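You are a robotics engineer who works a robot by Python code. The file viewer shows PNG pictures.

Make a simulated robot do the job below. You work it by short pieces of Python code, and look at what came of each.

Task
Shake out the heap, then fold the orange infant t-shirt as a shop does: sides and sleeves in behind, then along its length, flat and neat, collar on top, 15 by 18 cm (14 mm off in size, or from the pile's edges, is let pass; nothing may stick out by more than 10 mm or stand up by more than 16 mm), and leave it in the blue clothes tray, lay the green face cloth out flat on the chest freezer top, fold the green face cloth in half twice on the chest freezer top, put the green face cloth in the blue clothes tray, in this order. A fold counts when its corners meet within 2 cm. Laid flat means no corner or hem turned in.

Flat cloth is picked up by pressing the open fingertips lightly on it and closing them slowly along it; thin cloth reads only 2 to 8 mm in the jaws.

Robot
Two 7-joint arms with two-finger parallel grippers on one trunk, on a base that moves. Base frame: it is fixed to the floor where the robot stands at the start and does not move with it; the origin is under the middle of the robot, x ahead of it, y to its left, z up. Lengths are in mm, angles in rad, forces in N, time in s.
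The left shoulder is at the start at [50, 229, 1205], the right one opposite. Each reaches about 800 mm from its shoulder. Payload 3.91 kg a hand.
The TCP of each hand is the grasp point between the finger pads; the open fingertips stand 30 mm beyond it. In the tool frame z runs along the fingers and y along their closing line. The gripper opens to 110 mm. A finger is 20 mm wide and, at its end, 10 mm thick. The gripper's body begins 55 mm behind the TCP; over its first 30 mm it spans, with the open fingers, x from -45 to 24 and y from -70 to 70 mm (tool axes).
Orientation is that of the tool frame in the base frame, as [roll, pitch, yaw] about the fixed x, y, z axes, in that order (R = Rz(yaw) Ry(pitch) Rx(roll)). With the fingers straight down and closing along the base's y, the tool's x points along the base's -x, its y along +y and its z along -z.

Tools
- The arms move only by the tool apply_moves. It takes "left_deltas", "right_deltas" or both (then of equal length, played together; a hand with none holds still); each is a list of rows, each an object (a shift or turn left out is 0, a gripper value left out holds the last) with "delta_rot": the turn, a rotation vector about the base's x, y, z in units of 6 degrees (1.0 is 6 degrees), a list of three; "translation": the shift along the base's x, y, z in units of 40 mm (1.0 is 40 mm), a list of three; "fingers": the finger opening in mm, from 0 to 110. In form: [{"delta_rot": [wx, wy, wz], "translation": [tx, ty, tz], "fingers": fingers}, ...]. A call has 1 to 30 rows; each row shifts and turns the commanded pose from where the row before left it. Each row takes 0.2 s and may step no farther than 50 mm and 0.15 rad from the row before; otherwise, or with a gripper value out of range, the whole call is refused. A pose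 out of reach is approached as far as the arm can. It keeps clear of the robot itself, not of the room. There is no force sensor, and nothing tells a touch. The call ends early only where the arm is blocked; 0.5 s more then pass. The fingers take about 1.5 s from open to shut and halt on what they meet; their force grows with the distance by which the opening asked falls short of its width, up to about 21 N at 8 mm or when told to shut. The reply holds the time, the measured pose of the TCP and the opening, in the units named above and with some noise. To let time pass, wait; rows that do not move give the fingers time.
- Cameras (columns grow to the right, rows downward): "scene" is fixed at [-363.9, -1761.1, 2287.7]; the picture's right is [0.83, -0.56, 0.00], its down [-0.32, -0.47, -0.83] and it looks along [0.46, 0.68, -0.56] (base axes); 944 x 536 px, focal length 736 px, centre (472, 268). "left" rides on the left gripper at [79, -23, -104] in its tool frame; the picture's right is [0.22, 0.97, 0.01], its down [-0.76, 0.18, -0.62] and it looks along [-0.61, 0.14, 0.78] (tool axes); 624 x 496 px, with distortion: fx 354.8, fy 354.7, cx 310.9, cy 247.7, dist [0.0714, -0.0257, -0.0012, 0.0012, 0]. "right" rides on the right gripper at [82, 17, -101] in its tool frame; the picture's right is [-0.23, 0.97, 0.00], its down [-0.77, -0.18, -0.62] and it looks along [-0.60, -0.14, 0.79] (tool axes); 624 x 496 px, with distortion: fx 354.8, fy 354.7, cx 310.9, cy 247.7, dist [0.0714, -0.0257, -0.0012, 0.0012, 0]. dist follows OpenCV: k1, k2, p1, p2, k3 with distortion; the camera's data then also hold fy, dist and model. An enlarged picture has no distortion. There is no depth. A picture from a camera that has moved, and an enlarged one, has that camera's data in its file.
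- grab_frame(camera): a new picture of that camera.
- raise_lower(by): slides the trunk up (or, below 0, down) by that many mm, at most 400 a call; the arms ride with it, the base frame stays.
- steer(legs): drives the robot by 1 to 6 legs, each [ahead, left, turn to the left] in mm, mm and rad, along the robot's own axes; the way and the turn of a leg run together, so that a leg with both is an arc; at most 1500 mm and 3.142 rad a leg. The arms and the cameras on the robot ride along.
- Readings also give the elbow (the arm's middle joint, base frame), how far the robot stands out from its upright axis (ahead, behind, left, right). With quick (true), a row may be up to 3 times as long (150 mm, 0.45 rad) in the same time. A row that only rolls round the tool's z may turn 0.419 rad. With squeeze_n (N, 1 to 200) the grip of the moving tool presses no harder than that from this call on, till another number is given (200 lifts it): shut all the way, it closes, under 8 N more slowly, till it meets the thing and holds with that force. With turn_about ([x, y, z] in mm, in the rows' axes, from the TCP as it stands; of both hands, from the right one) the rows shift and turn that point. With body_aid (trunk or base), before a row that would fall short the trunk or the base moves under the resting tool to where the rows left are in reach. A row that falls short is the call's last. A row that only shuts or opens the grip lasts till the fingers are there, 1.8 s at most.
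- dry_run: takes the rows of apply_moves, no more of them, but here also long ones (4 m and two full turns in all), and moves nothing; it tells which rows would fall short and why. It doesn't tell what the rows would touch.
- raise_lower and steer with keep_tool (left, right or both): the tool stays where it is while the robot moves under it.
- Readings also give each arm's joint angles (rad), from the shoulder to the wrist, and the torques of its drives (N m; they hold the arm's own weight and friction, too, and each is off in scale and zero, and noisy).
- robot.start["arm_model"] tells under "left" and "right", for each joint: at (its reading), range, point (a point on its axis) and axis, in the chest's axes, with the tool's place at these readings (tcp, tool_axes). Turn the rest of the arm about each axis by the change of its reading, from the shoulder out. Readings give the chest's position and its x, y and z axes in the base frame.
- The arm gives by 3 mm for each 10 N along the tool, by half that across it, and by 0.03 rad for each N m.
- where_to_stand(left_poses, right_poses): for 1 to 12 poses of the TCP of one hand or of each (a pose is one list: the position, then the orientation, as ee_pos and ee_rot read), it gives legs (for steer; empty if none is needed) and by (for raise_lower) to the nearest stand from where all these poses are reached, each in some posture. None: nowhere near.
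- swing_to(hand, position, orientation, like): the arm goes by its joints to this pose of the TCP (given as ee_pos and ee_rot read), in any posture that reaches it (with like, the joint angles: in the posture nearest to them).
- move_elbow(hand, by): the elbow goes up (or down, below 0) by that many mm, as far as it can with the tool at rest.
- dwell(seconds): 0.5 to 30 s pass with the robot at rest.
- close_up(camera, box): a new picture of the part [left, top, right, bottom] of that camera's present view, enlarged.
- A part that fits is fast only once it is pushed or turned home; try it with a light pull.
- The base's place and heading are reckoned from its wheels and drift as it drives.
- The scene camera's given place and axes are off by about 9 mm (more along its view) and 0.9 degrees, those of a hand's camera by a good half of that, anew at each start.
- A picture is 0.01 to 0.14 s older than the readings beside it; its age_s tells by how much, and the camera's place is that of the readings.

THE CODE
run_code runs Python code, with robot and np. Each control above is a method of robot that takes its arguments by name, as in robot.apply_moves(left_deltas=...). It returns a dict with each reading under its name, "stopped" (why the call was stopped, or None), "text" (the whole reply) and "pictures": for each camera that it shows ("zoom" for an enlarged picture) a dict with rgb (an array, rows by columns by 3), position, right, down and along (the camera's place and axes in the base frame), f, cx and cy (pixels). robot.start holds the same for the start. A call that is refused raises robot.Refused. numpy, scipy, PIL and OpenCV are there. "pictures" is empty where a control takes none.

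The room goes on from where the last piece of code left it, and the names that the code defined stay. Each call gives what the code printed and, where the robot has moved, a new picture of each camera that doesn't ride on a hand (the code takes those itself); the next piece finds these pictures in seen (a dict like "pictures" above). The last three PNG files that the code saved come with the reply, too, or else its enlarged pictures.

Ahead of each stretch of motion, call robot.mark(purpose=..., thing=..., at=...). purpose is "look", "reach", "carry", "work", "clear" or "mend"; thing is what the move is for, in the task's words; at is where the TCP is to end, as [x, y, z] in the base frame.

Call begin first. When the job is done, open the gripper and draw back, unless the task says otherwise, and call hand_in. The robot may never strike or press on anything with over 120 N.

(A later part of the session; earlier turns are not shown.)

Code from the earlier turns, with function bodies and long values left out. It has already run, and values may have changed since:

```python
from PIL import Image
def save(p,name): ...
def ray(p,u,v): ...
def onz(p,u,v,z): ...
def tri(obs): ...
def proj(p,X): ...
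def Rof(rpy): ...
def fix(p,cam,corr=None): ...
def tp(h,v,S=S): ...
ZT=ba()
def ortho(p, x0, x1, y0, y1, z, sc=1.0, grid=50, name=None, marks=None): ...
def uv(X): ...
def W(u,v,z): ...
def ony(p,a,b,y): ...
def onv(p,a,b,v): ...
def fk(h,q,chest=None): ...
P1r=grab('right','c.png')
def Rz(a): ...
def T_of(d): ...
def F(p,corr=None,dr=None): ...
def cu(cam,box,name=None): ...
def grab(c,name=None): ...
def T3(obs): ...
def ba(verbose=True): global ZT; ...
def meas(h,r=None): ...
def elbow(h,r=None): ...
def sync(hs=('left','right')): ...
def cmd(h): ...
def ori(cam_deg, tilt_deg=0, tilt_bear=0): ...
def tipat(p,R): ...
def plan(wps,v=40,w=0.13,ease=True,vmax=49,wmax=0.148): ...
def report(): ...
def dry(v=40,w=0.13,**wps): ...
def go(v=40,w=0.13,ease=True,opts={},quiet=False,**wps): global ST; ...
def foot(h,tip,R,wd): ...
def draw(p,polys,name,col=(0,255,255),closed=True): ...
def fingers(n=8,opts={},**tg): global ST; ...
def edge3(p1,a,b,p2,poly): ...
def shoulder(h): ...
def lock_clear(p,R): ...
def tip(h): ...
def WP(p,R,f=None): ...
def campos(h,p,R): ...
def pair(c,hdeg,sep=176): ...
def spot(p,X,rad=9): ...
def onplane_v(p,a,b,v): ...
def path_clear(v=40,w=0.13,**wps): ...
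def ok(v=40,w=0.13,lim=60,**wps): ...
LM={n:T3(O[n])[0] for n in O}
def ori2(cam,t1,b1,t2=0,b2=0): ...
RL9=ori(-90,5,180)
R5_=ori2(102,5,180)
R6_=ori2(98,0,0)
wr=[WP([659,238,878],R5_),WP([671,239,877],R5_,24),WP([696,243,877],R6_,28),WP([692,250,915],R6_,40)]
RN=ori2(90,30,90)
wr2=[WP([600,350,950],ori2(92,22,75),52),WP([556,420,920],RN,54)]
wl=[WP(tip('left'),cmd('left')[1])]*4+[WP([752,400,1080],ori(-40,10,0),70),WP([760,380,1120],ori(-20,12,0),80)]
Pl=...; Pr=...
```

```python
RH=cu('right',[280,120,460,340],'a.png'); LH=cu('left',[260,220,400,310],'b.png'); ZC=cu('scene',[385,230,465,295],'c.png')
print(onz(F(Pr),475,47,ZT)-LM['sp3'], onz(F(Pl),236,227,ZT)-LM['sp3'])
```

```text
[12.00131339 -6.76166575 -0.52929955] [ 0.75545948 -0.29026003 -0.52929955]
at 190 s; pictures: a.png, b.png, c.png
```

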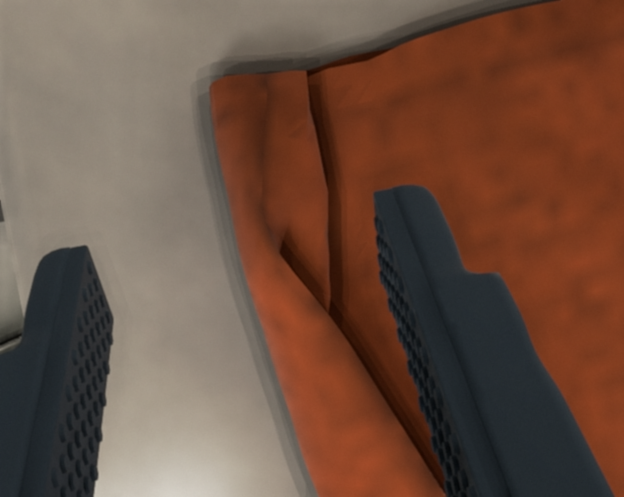

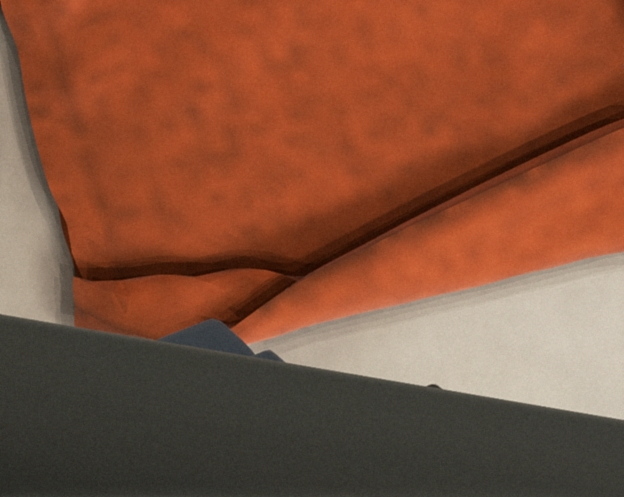

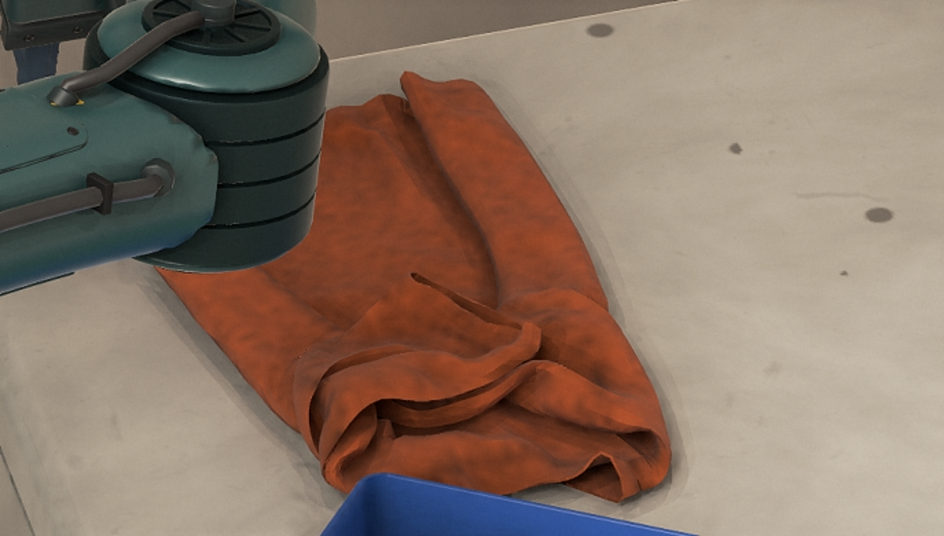

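```python
print(T3([(RH,306,71),(LH,76,275)]))
RN=ori2(90,33,90,4,0); RN2=ori2(90,42,90,0,0)
w1=[WP([563,440,885],RN,38),WP([563,440,859],RN,36)]
w2=[WP([572,440,872],ori2(90,35,90,3,0)),WP([600,440,880],ori2(90,39,90,2,0)),WP([626,440,868],RN2)]
if ok(right=w1+w2,v=12):
    go(right=w1,v=[20,12])
    robot.mark(purpose='work',thing='orange infant t-shirt',at=W(*w2[-1][0]).tolist())
    fingers(6,right=0)
    cu('right',[180,80,500,340],'a.png')
```

```text
(array([578.3, 459.4, 874.5]), [2.0, 2.0])
locker clearance 999; 13 rows: every row is in reach
left tcp [ 754.1  379.7 1149. ] err [ 0.3 -0.3 -0.3] rot 0.006 w 80.3 elb [ 446.  491. 1262.] q [1.773, 0.487, -1.491, 1.03, -1.599, 1.627, 0.098] tq [15.92, -0.64, 5.44, -0.47, -0.16, -0.18, 0.06]
right tcp [561.1 422.7 884. ] err [ 0.1 -0.9 -0.1] rot 0.003 w 36.3 elb [ 479.   35. 1110.] q [1.243, -0.361, -1.719, 0.894, -1.754, 0.78, -0.195] tq [12.86, -3.24, 5.83, 1.49, 0.04, -0.66, -0.08]
t 191.8 chest z 1204.0
left tcp [ 754.1  379.7 1149.1] err [ 0.3 -0.3 -0.2] rot 0.006 w 80.3 elb [ 446.  491. 1262.] q [1.773, 0.487, -1.491, 1.03, -1.599, 1.627, 0.098] tq [16.01, -0.39, 5.71, -0.51, -0.21, -0.16, 0.07]
right tcp [561.1 422.7 884.1] err [ 0.1 -0.9  0. ] rot 0.003 w 3.1 elb [ 480.   34. 1110.] q [1.243, -0.361, -1.719, 0.894, -1.754, 0.78, -0.195] tq [12.26, -3.17, 5.81, 1.15, 0.06, -0.72, -0.14]
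t 199.4 chest z 1204.0
at 199 s; pictures: scene, a.png
```

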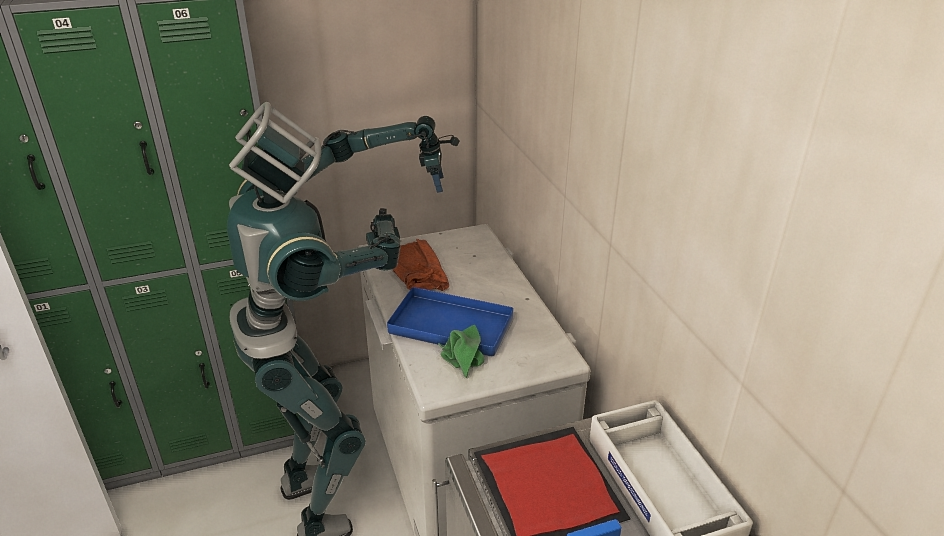

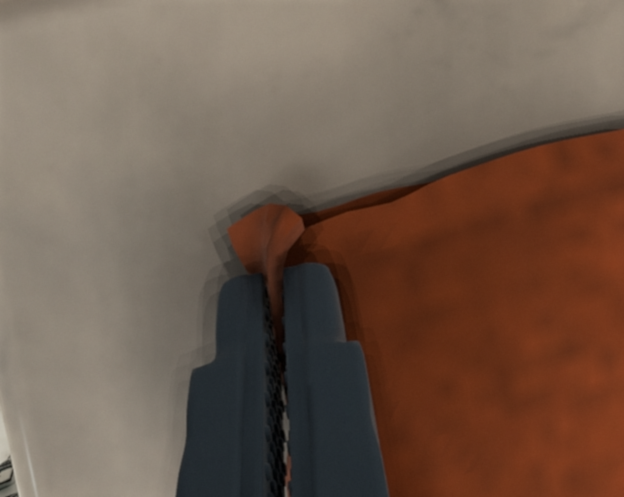

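```python
go(right=w2,v=11)
Pl=grab('left','b.png'); Pr=grab('right','a.png')
Image.fromarray(np.hstack([ortho(F(Pr),480,800,130,520,858,2,grid=25),ortho(F(Pl),480,800,130,520,856,2,grid=25)])).save('o.png')
```

```text
left tcp [ 754.1  379.7 1149.1] err [ 0.3 -0.3 -0.2] rot 0.006 w 80.3 elb [ 446.  491. 1262.] q [1.773, 0.487, -1.491, 1.03, -1.599, 1.627, 0.098] tq [16.05, -0.72, 5.54, -0.72, -0.19, -0.18, 0.11]
right tcp [626.1 419.6 890.3] err [ 0.1 -0.3  0. ] rot 0.002 w 3.1 elb [ 467.   46. 1096.] q [1.164, -0.405, -1.48, 0.536, -1.494, 0.773, -0.754] tq [13.27, -3.84, 3.82, 2.66, 0.21, -0.75, -0.07]
t 201.3 chest z 1204.0
at 201 s; pictures: scene, b.png, a.png, o.png
```

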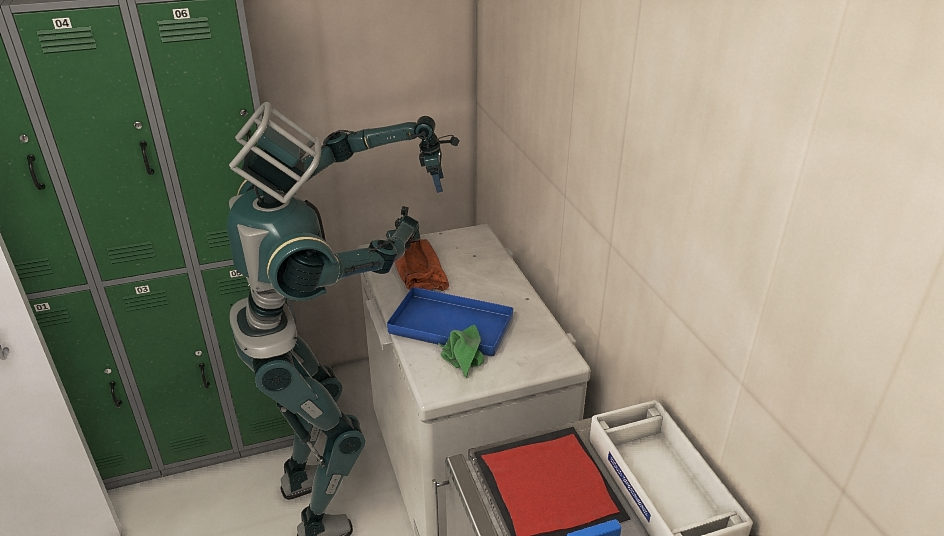

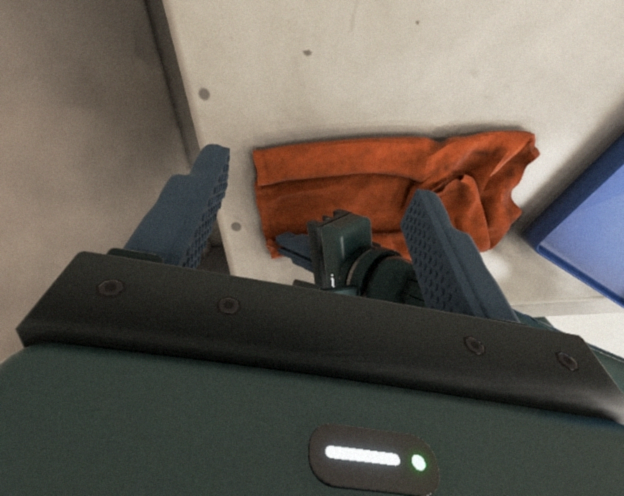

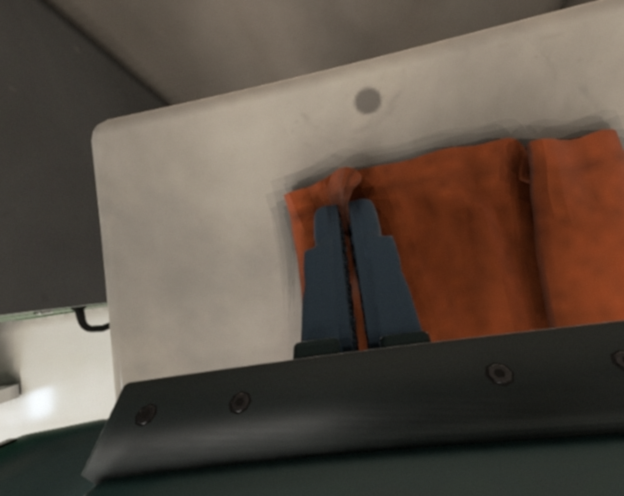

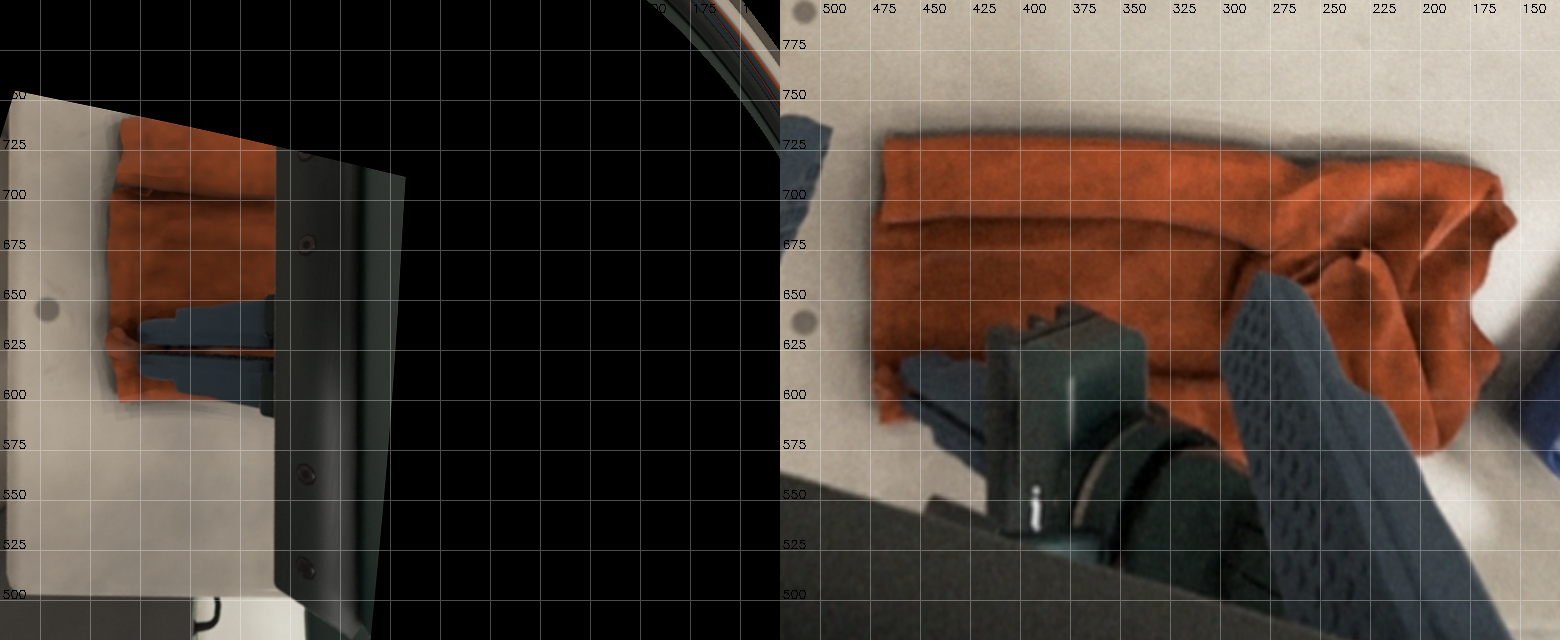

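```python
wr=[WP([633,436,865],RN2,18),WP([640,430,867],RN2,22),WP([632,415,905],ori2(90,38,90),34),WP([585,200,985],ori(70,22,70),60)]
wl=[WP(tip('left'),cmd('left')[1])]*2+[WP([755,370,1122],ori(-15,12,0),85),WP([725,320,1135],ori(0,10,0),105)]
if ok(right=wr,left=wl,v=[3,8,20,38]):
    robot.mark(purpose='reach',thing='orange infant t-shirt',at=W(600,190,900).tolist())
    go(right=wr,left=wl,v=[3,8,20,38])
    Pl=grab('left','b.png'); Pr=grab('right','a.png')
    Image.fromarray(np.hstack([ortho(F(Pr),480,800,110,500,858,2,grid=25),ortho(F(Pl),480,800,110,500,858,2,grid=25)])).save('o.png')
```

```text
locker clearance 81; 14 rows: every row is in reach
left tcp [ 719.8  319.9 1164.8] err [ 0.1 -0.1  0.3] rot 0.006 w 105.6 elb [ 448.  483. 1273.] q [1.798, 0.461, -1.471, 1.197, -1.555, 1.695, 0.649] tq [15.82, -0.75, 6.02, -0.47, -0.09, -0.04, 0.11]
right tcp [ 581.6  189.1 1012.6] err [ 0.5 -0.3 -0.2] rot 0.005 w 60.1 elb [ 529. -170. 1255.] q [1.749, 0.325, -1.826, 1.806, -1.597, 0.977, 0.38] tq [12.5, 0.26, 7.25, -1.13, -0.07, -0.52, -0.15]
t 205.3 chest z 1206.2
at 205 s; pictures: scene, b.png, a.png, o.png
```

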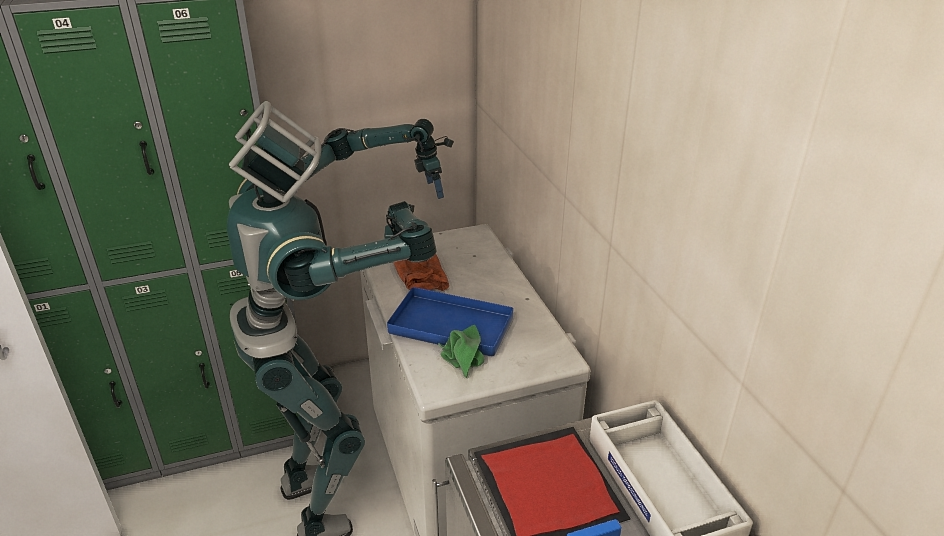

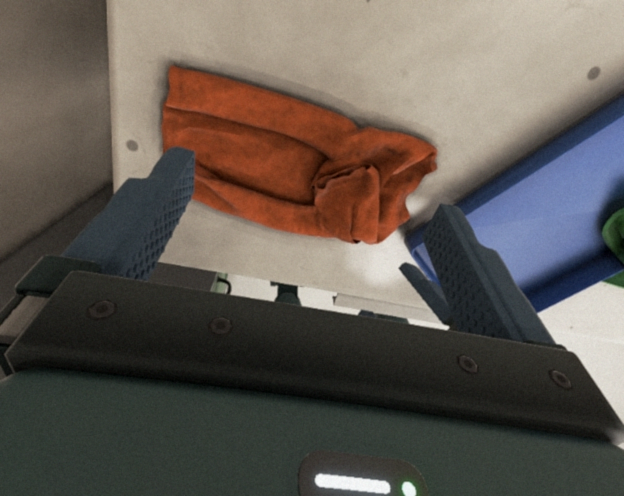

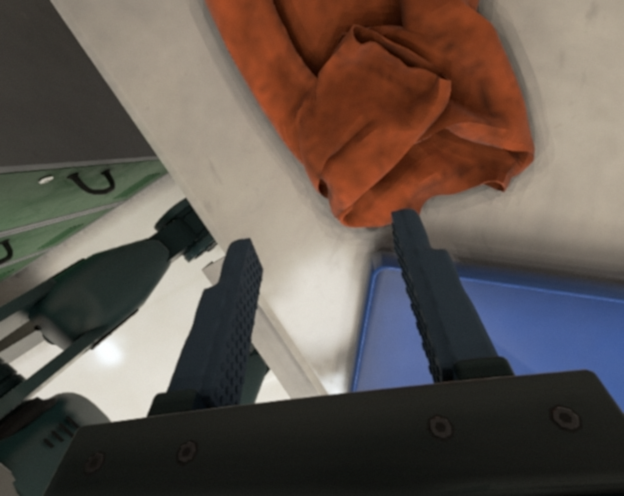

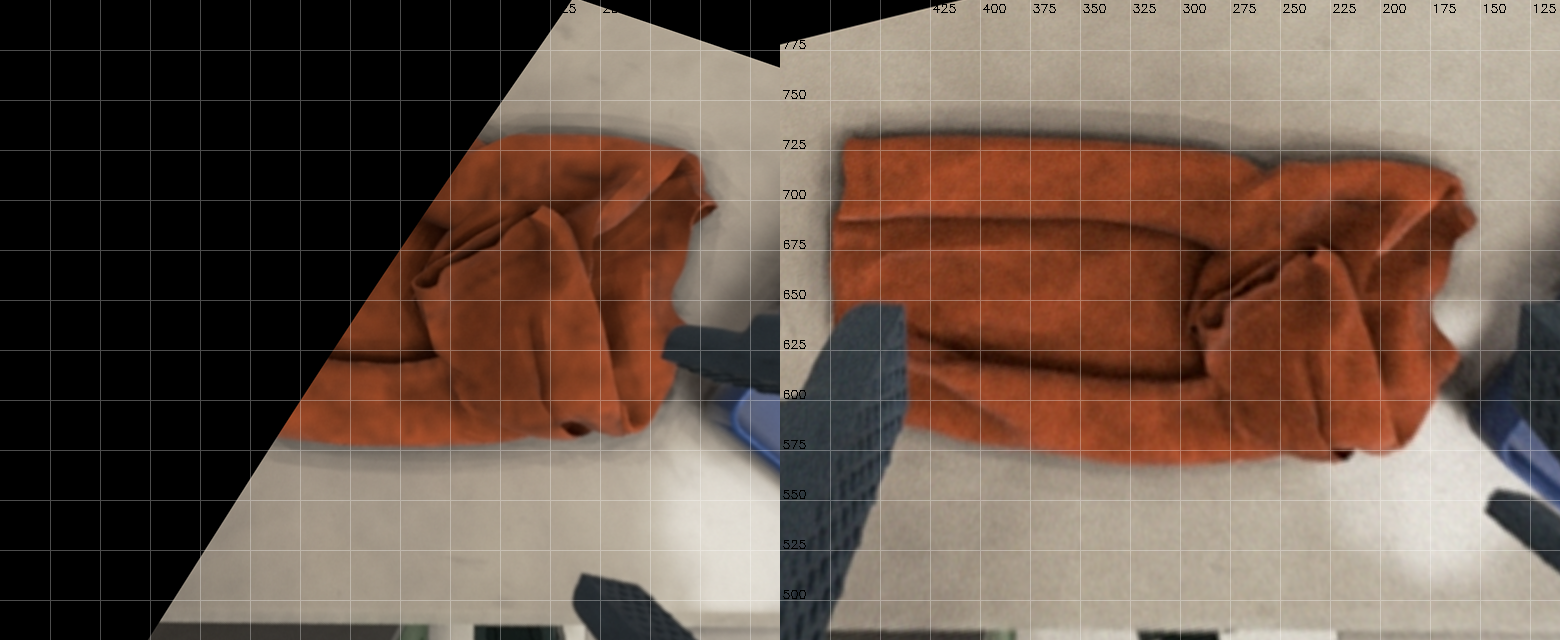

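```python
LA=cu('left',[290,110,450,255],'a.png'); RA_=cu('right',[270,0,550,240],'b.png'); ZC=cu('scene',[390,250,455,297],'c.png')
```

```text
at 205 s; pictures: a.png, b.png, c.png
```

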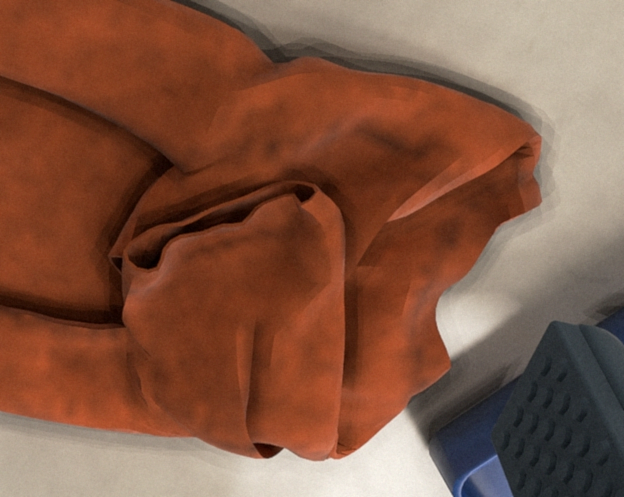

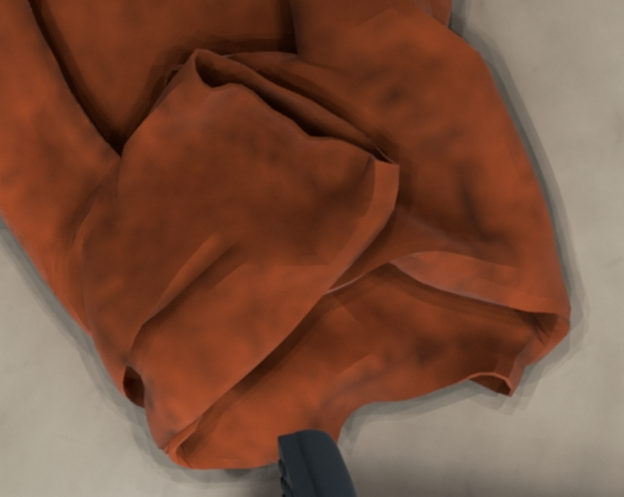

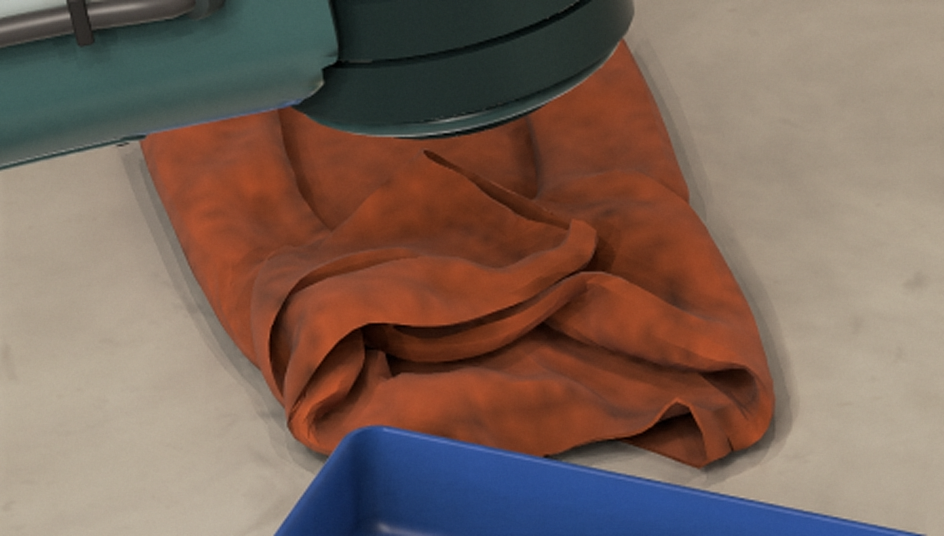

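```python
print('near sleeve lower corner',T3([(LA,127,255),(ZC,426,152)]))
print('near sleeve top corner',T3([(LA,297,194),(ZC,572,222)]))
print('far flap top',T3([(LA,531,146),(ZC,757,368)]))
print('far sleeve ridge',T3([(LA,389,220),(ZC,583,272)]))
print('near fold top',T3([(LA,338,452),(ZC,289,412)]))
print('neck tab',T3([(LA,541,203),(ZC,704,468)]))
print('armpit near',T3([(LA,125,322),(ZC,331,231)]))
print('R: tab',T3([(RA_,511,395),(ZC,704,468)]),'far flap',T3([(RA_,557,315),(ZC,757,368)]),'near fold',T3([(RA_,166,452),(ZC,289,412)]))
LB=cu('left',[140,40,300,230],'a.png')
```

```text
near sleeve lower corner (array([646.5, 292.7, 881.5]), [0.1, 0.1])
near sleeve top corner (array([678.6, 242.3, 880.7]), [0.5, 0.5])
far flap top (array([710.9, 166.5, 869.9]), [1.7, 1.7])
far sleeve ridge (array([675.2, 210.7, 883.2]), [2.7, 2.7])
near fold top (array([578.8, 193.3, 865.2]), [2.2, 2.2])
neck tab (array([688.7, 147.4, 851.5]), [1.2, 1.2])
armpit near (array([614.7, 285.8, 863.5]), [0.7, 0.7])
R: tab (array([692.7, 141.4, 856.9]), [4.7, 4.7]) far flap (array([713.2, 162.3, 873.1]), [1.9, 1.9]) near fold (array([580.3, 188.2, 869. ]), [4.6, 4.6])
at 205 s; pictures: a.png
```

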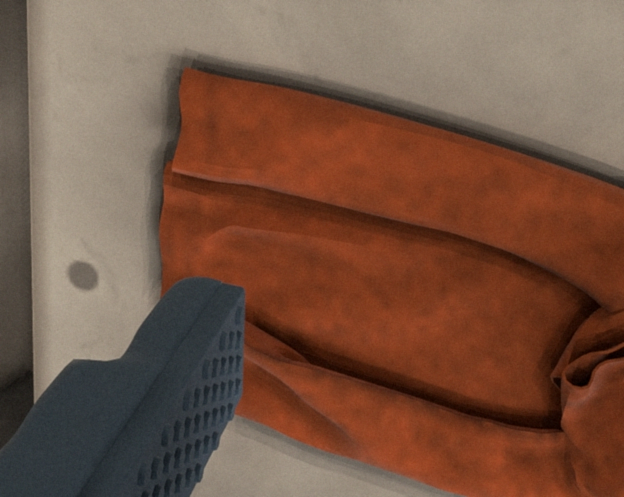

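```python
cs=[LM[n][:2] for n in ('tNL','tFL','tFR','tNR')]; TC=np.r_[np.mean(cs,0),0]
av=(cs[2]+cs[3]-cs[0]-cs[1])/2; bv=(cs[1]+cs[2]-cs[0]-cs[3])/2
TA=(np.arctan2(av[1],av[0])*2+np.arctan2(bv[1],bv[0])-np.pi/2)/3; print(TC,np.linalg.norm(av),np.linalg.norm(bv),np.degrees(TA))
def TR(a,b,z): return TC+Rz(TA)@np.array([a,b,0.])+[0,0,z]
def toTR(X): return Rz(-TA)@(np.array(X,float)-TC)
def inTray(p):
    q=F(p); R=Rz(-TA+np.pi/2*0)
    q=dict(q)
    for k in ('right','down','along'): q[k]=R@q[k]
    q['position']=R@(q['position']-TC); return q
ZT_=cu('scene',[380,275,525,385])
a=ortho(inTray(P1r),-200,200,-220,130,872,2,grid=25); b=ortho(inTray(ZT_),-200,200,-220,130,886,2,grid=25)
Image.fromarray(np.hstack([a,b])).save('o.png')
print(toTR(LM['g2']),toTR(LM['g3']),toTR(LM['g1']))
```

```text
[661.65 -35.85   0.  ] 343.5042066700202 201.5223312687703 -38.33534026552508
[ 83.77347145 -17.83340913 886.7       ] [   4.40693138 -119.47637405  869.7       ] [ 130.2909173  -220.47004756  853.5       ]
at 205 s; pictures: o.png
```

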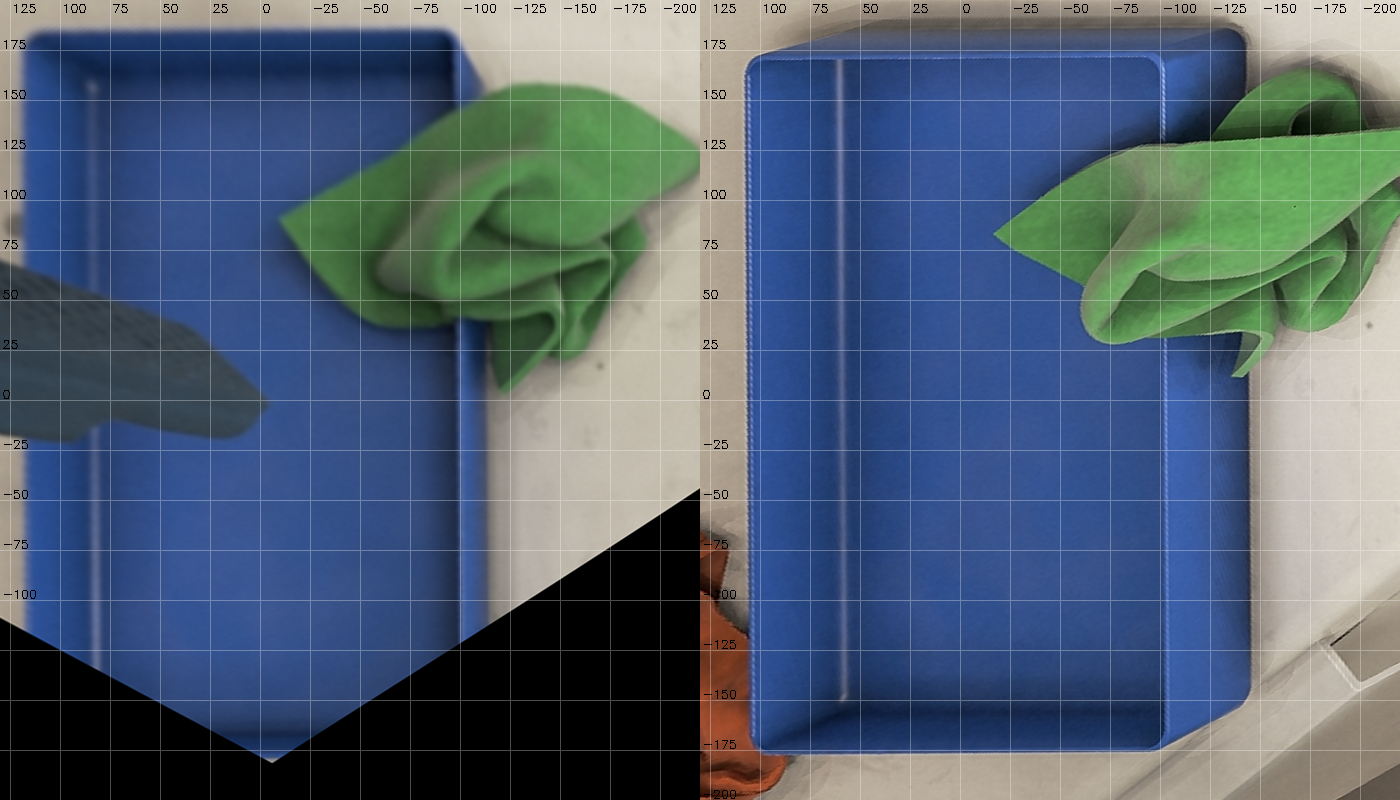

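```python
RLq=ori2(-90,10,90,4,180); RRq=ori2(90,18,90,12,0)
qL=np.array([708,190,0.]); qR=np.array([594,198,0.])
wl=[WP([720,250,1010],ori2(-50,6,60),60),WP(qL+[0,0,905],RLq,38)]; wr=[WP([588,192,950],ori2(82,20,80,8,0),50),WP(qR+[0,0,905],RRq,38)]
if ok(left=wl+[WP(qL+[0,0,854],RLq,38)],right=wr+[WP(qR+[0,0,858],RRq,38)]):
    robot.mark(purpose='reach',thing='orange infant t-shirt',at=W(708,190,885).tolist())
    go(left=wl,right=wr)
    Z2=cu('left',[200,0,520,260]); draw(Z2,foot('left',qL+[0,0,862],RLq,38),'a.png')
    Z3=cu('right',[180,0,500,260]); draw(Z3,foot('right',qR+[0,0,866],RRq,38),'b.png')
```

```text
locker clearance 84; 15 rows: every row is in reach
left tcp [710.1 184.5 934.6] err [ 0.1 -0.2  0.1] rot 0.004 w 38.3 elb [ 491.  336. 1170.] q [1.473, -0.033, -1.707, 0.796, -1.627, 1.576, -0.826] tq [17.09, -0.99, 3.91, -0.89, -0.22, 0.28, 0.07]
right tcp [588.  188.6 933.1] err [ 0.1 -0.2  0.2] rot 0.005 w 38.7 elb [ 535. -148. 1225.] q [1.669, 0.25, -1.979, 1.766, -1.824, 0.874, 0.161] tq [13.14, 1.02, 6.9, -0.22, -0.16, -0.41, -0.09]
t 208.9 chest z 1202.8
at 209 s; pictures: scene, a.png, b.png
```

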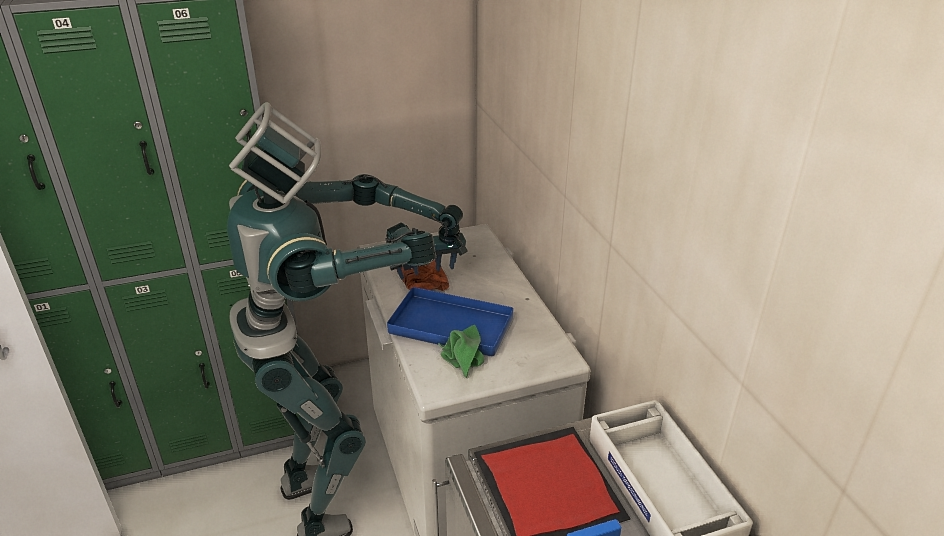

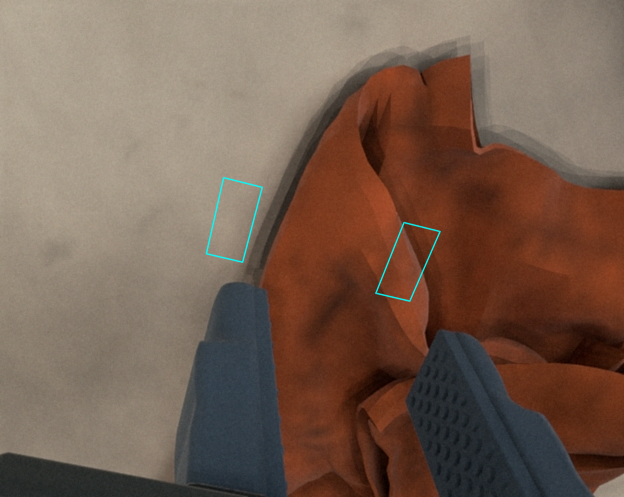

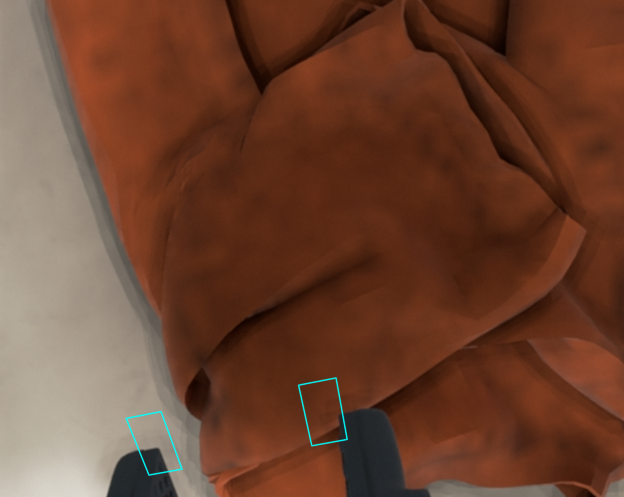

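```python
qL=np.array([707,187,0.]); qR=np.array([594,199,0.])
go(left=[WP(qL+[0,0,875],RLq,38),WP(qL+[0,0,854],RLq,38)],right=[WP(qR+[0,0,880],RRq,38),WP(qR+[0,0,861],RRq,38)],v=[22,10])
robot.mark(purpose='work',thing='orange infant t-shirt',at=W(707,187,883).tolist())
go(left=[WP(qL+[0,0,853],RLq,0)],right=[WP(qR+[0,0,857.5],RRq,0)],v=0.55,ease=False,quiet=True)
fingers(1,left=0,right=0)
cu('left',[200,40,520,300],'a.png'); cu('right',[180,80,500,340],'b.png'); ZC=cu('scene',[390,250,460,297],'c.png')
```

```text
left tcp [709.1 181.5 883.9] err [ 0.  -0.3  0.4] rot 0.002 w 38.3 elb [ 487.  321. 1142.] q [1.384, -0.084, -1.74, 0.695, -1.66, 1.496, -0.859] tq [16.32, -0.52, 3.93, -0.08, -0.16, 0.14, 0.13]
right tcp [587.3 189.1 888.6] err [-0.5 -0.7 -0.3] rot 0.005 w 38.7 elb [ 537. -138. 1200.] q [1.592, 0.216, -2.04, 1.712, -1.911, 0.812, 0.195] tq [12.72, -0.15, 6.52, -0.35, -0.23, -0.5, -0.08]
t 210.4 chest z 1202.4
left tcp [708.9 181.2 883.8] err [-0.2 -0.6  1.3] rot 0.001 w 3.7 elb [ 487.  321. 1142.] q [1.384, -0.084, -1.742, 0.695, -1.66, 1.496, -0.859] tq [16.03, -0.93, 3.55, -0.59, -0.17, 0.08, 0.08]
right tcp [588.4 189.3 886.9] err [ 0.6 -0.5  1.5] rot 0.004 w 7.9 elb [ 536. -137. 1199.] q [1.588, 0.215, -2.042, 1.705, -1.92, 0.812, 0.197] tq [11.68, 0.1, 5.59, 0.11, 0.02, -0.31, -0.11]
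t 223.0 chest z 1202.4
at 223 s; pictures: scene, a.png, b.png, c.png
```

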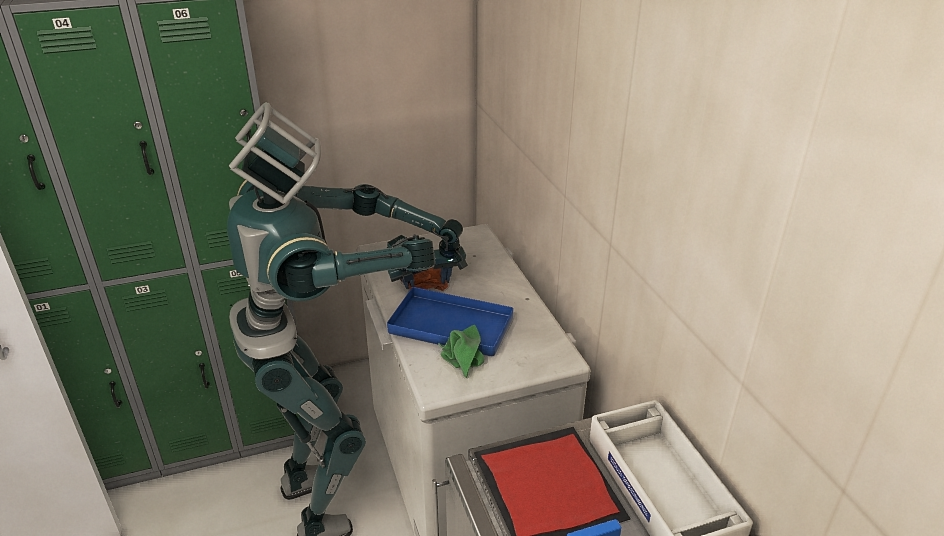

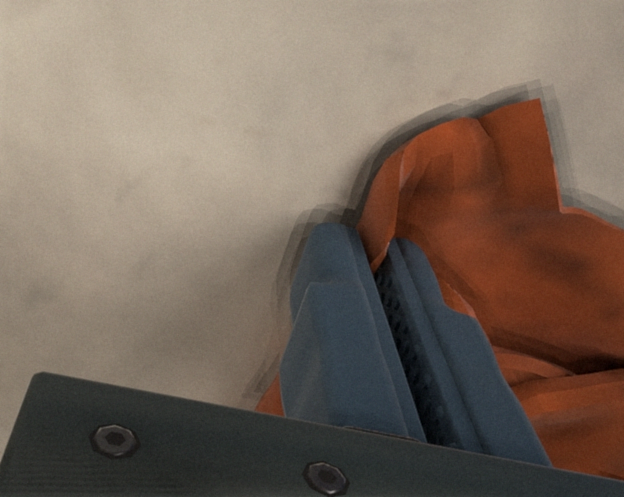

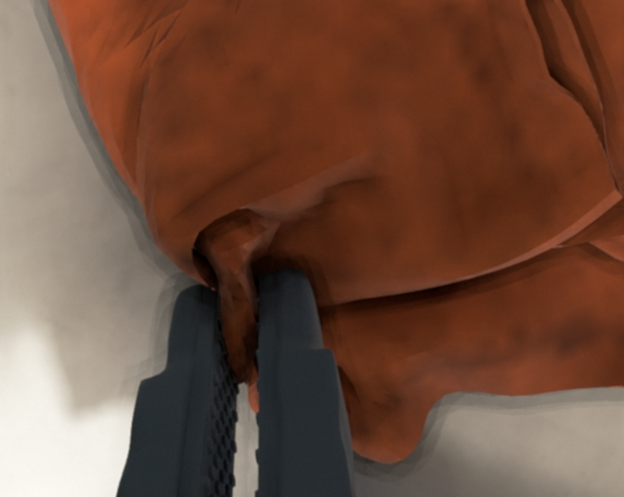

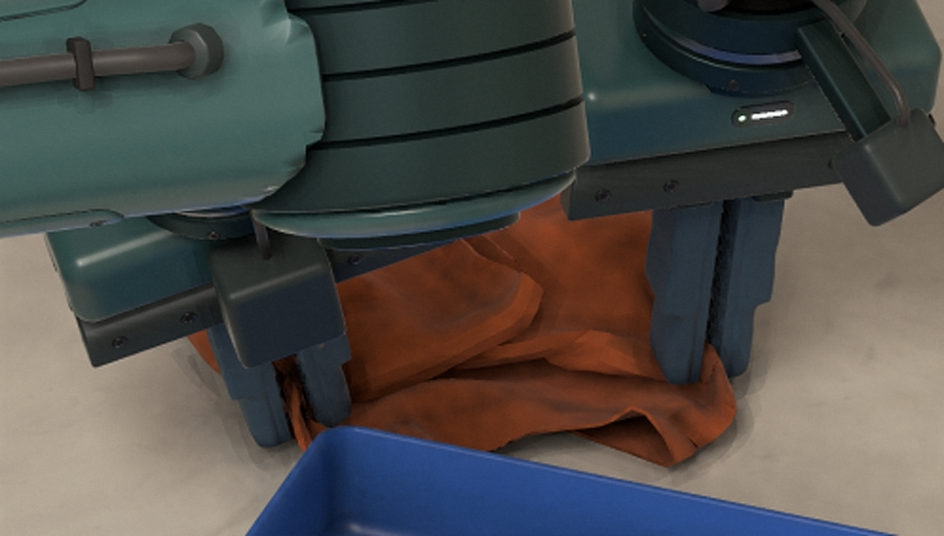

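```python
def PP(c,psi,tauL,tauR,lL=4,lR=12,dv=0,dz=0,sep=113,fL=None,fR=None):
    Rp=Rz(np.radians(psi)); c=np.array(c,float)
    l=c+Rp@np.array([sep/2,-dv/2,dz/2]); r_=c+Rp@np.array([-sep/2,dv/2,-dz/2])
    return WP(l,Rp@ori2(-90,tauL,-90,lL,180),fL),WP(r_,Rp@ori2(90,tauR,-90,lR,0),fR)
seq=[PP([650.5,196,885],0,-8,-15,4,12,12,-3),PP([650,225,1010],0,4,-2,2,14,6,6),PP([648,230,1120],0,12,8,0,16,0,12),PP([645,215,1200],4,18,14,-2,18,0,12)]
wl=[a for a,b in seq]; wr=[b for a,b in seq]
if ok(left=wl,right=wr,v=24):
    robot.mark(purpose='carry',thing='orange infant t-shirt',at=W(*TR(-135,0,900)).tolist())
    go(left=wl,right=wr,v=[14,24,24,24])
    grab('left','a.png'); grab('right','b.png'); ZC=cu('scene',[360,170,490,300],'c.png')
```

```text
locker clearance 94; 17 rows: every row is in reach
left tcp [ 700.   227.6 1235.4] err [ 0.3 -0.5  0.9] rot 0.002 w 3.7 elb [ 462.  438. 1291.] q [1.852, 0.304, -1.316, 1.016, -1.3, 1.752, -0.77] tq [16.02, 0.98, 5.2, -0.78, 0.06, -0.24, 0.05]
right tcp [ 578.9  216.7 1221.8] err [-0.1 -0.9  0.1] rot 0.003 w 7.0 elb [ 468.  -38. 1379.] q [2.197, -0.119, -1.681, 1.274, -1.283, 1.768, -0.223] tq [12.03, 4.02, 5.47, -3.44, -0.26, 0.11, -0.15]
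t 226.9 chest z 1202.1
at 228 s; pictures: scene, a.png, b.png, c.png
```

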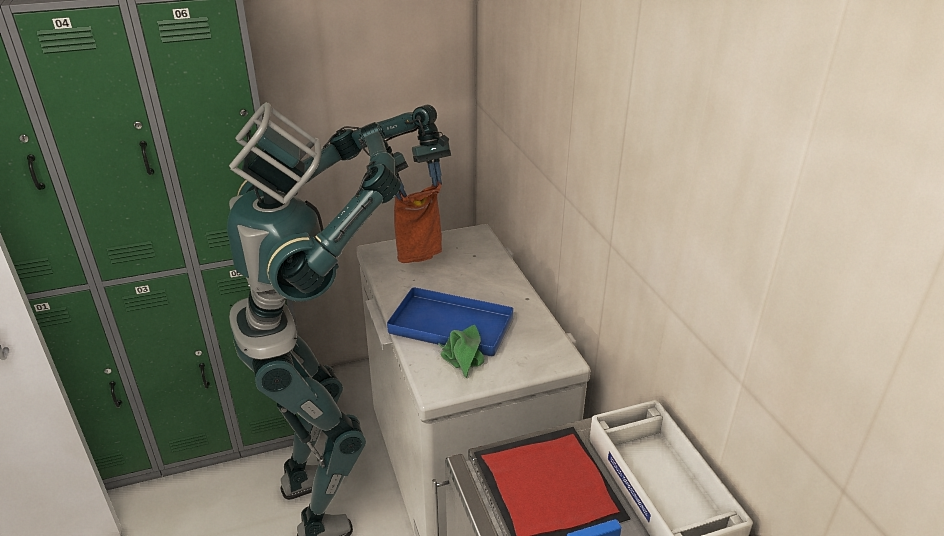

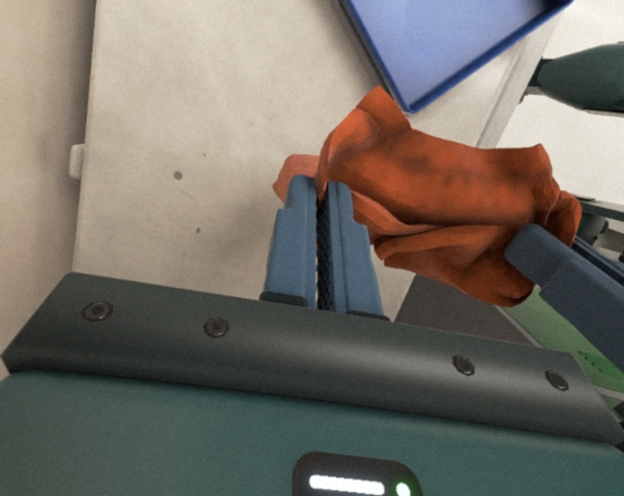

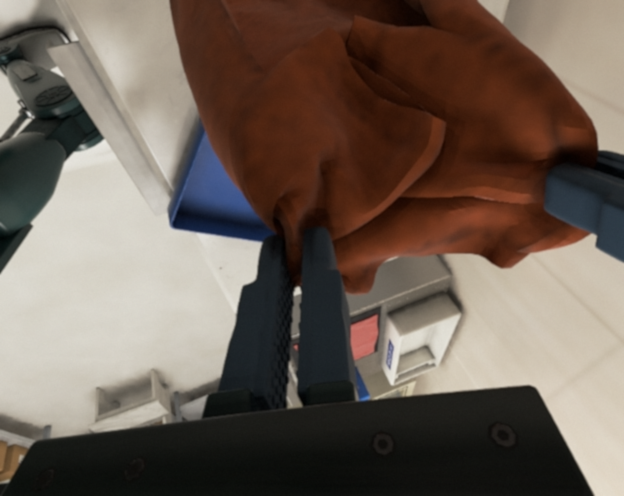

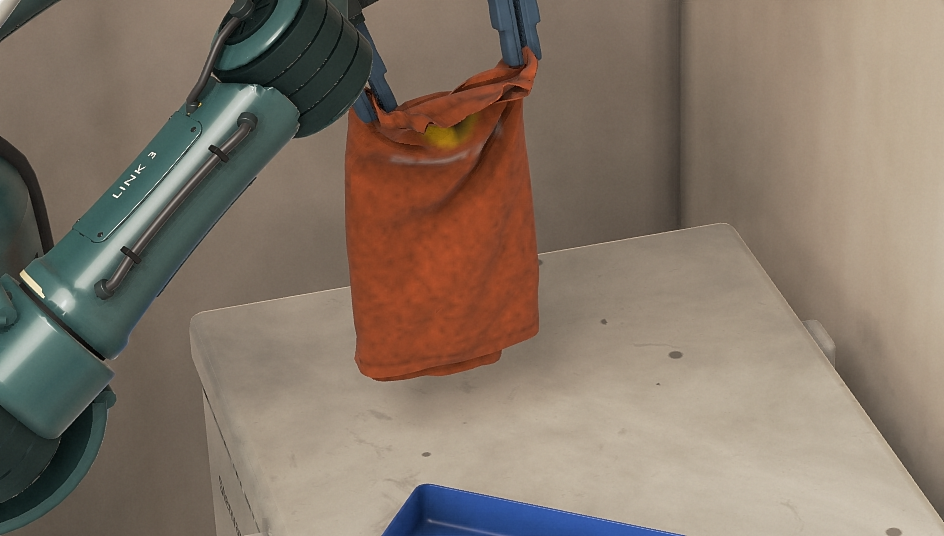

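```python
for nm,(a,b) in dict(hemfar=(538,332),hemnear=(357,366),hemnear2=(375,379),hemback=(498,360),topfar=(524,100),topnear=(348,135),midfar=(536,220),midnear=(347,250)).items(): print(nm,onplane_v(ZC,a,b,222))
print(tip('left'),tip('right'),proj(F(ZC),tip('left')),proj(F(ZC),tip('right')))
cu('scene',[388,180,452,225],'a.png'); cu('scene',[388,232,452,272],'b.png');
```

```text
hemfar [709. 222. 964.]
hemnear [557. 222. 962.]
hemnear2 [571. 222. 947.]
hemback [674. 222. 944.]
topfar [ 702.  222. 1178.]
topnear [ 562.  222. 1172.]
midfar [ 710.  222. 1069.]
midnear [ 555.  222. 1071.]
[ 701.36236884  218.94124077 1206.        ] [ 588.63763116  211.05875923 1194.        ] [[523.05857355  69.54183934]] [[384.24368861 110.25690724]]
at 229 s; pictures: a.png, b.png
```

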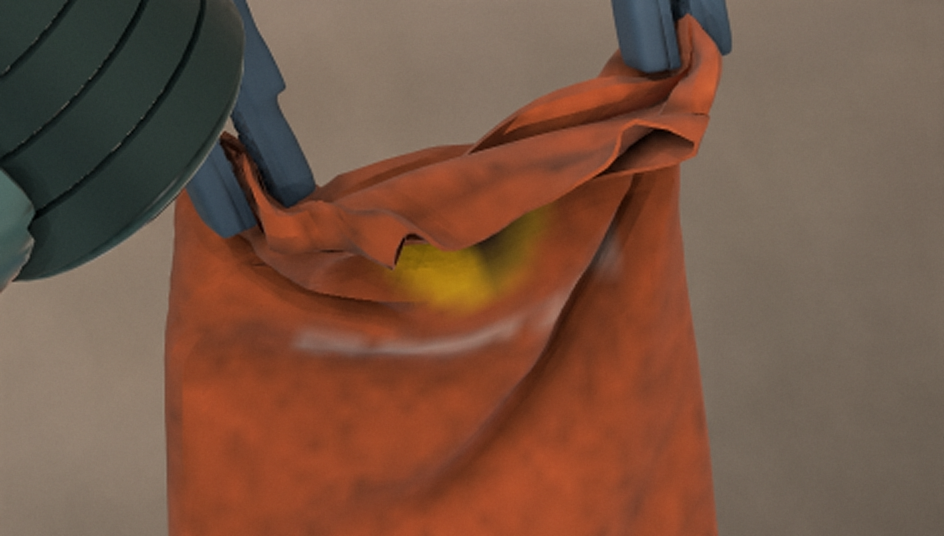

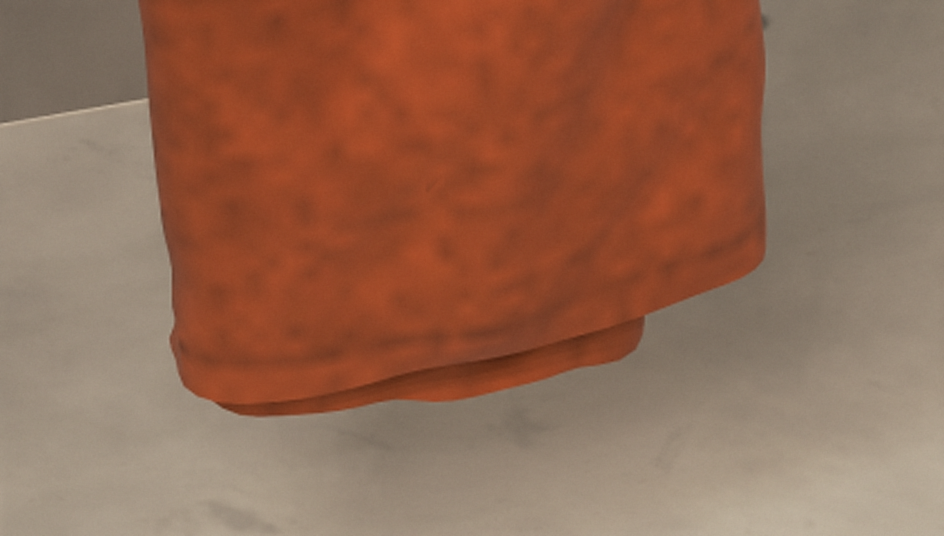

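```python
Pl=grab('left'); LH=cu('left',[250,120,350,220],'a.png'); Pr=grab('right')
print(T3([(ZC,538,332),(Pl,279,192)]),T3([(ZC,538,332),(Pl,288,157)]))
PSI=np.degrees(TA)+90; OFFR=np.array([7,-5,0.])
def PT(a,z,tauL,tauR,lL,lR,b=2,dv=0,dz=0,sep=140,fL=None,fR=None):
    l,r_=PP(TR(a,b,z),PSI,tauL,tauR,lL,lR,dv,dz,sep,fL,fR)
    return l,(r_[0]+OFFR,r_[1],r_[2])
seq=[PP([638,170,1200],20,18,14,-2,16,0,12,126),PT(-118,1195,16,14,0,12,dz=12)]
seq2=[PT(-110,1135,18,18,0,12,dz=12),PT(-55,1085,22,22,0,12,dz=12),PT(10,1015,25,25,0,12,dz=12),PT(-30,990,28,28,0,10,dz=8,dv=-8),PT(-100,930,32,32,0,8,dz=4,dv=-12),PT(-128,885,35,35,0,8,dv=-12)]
ok(left=[a for a,b in seq+seq2],right=[b for a,b in seq+seq2],v=24)
```

```text
(array([723.3, 283.7, 924.1]), [3.3, 3.3]) (array([717.2, 238.7, 952. ]), [3.5, 3.5])
locker clearance 87; 30 rows: every row is in reach
at 229 s; pictures: scene, a.png
```

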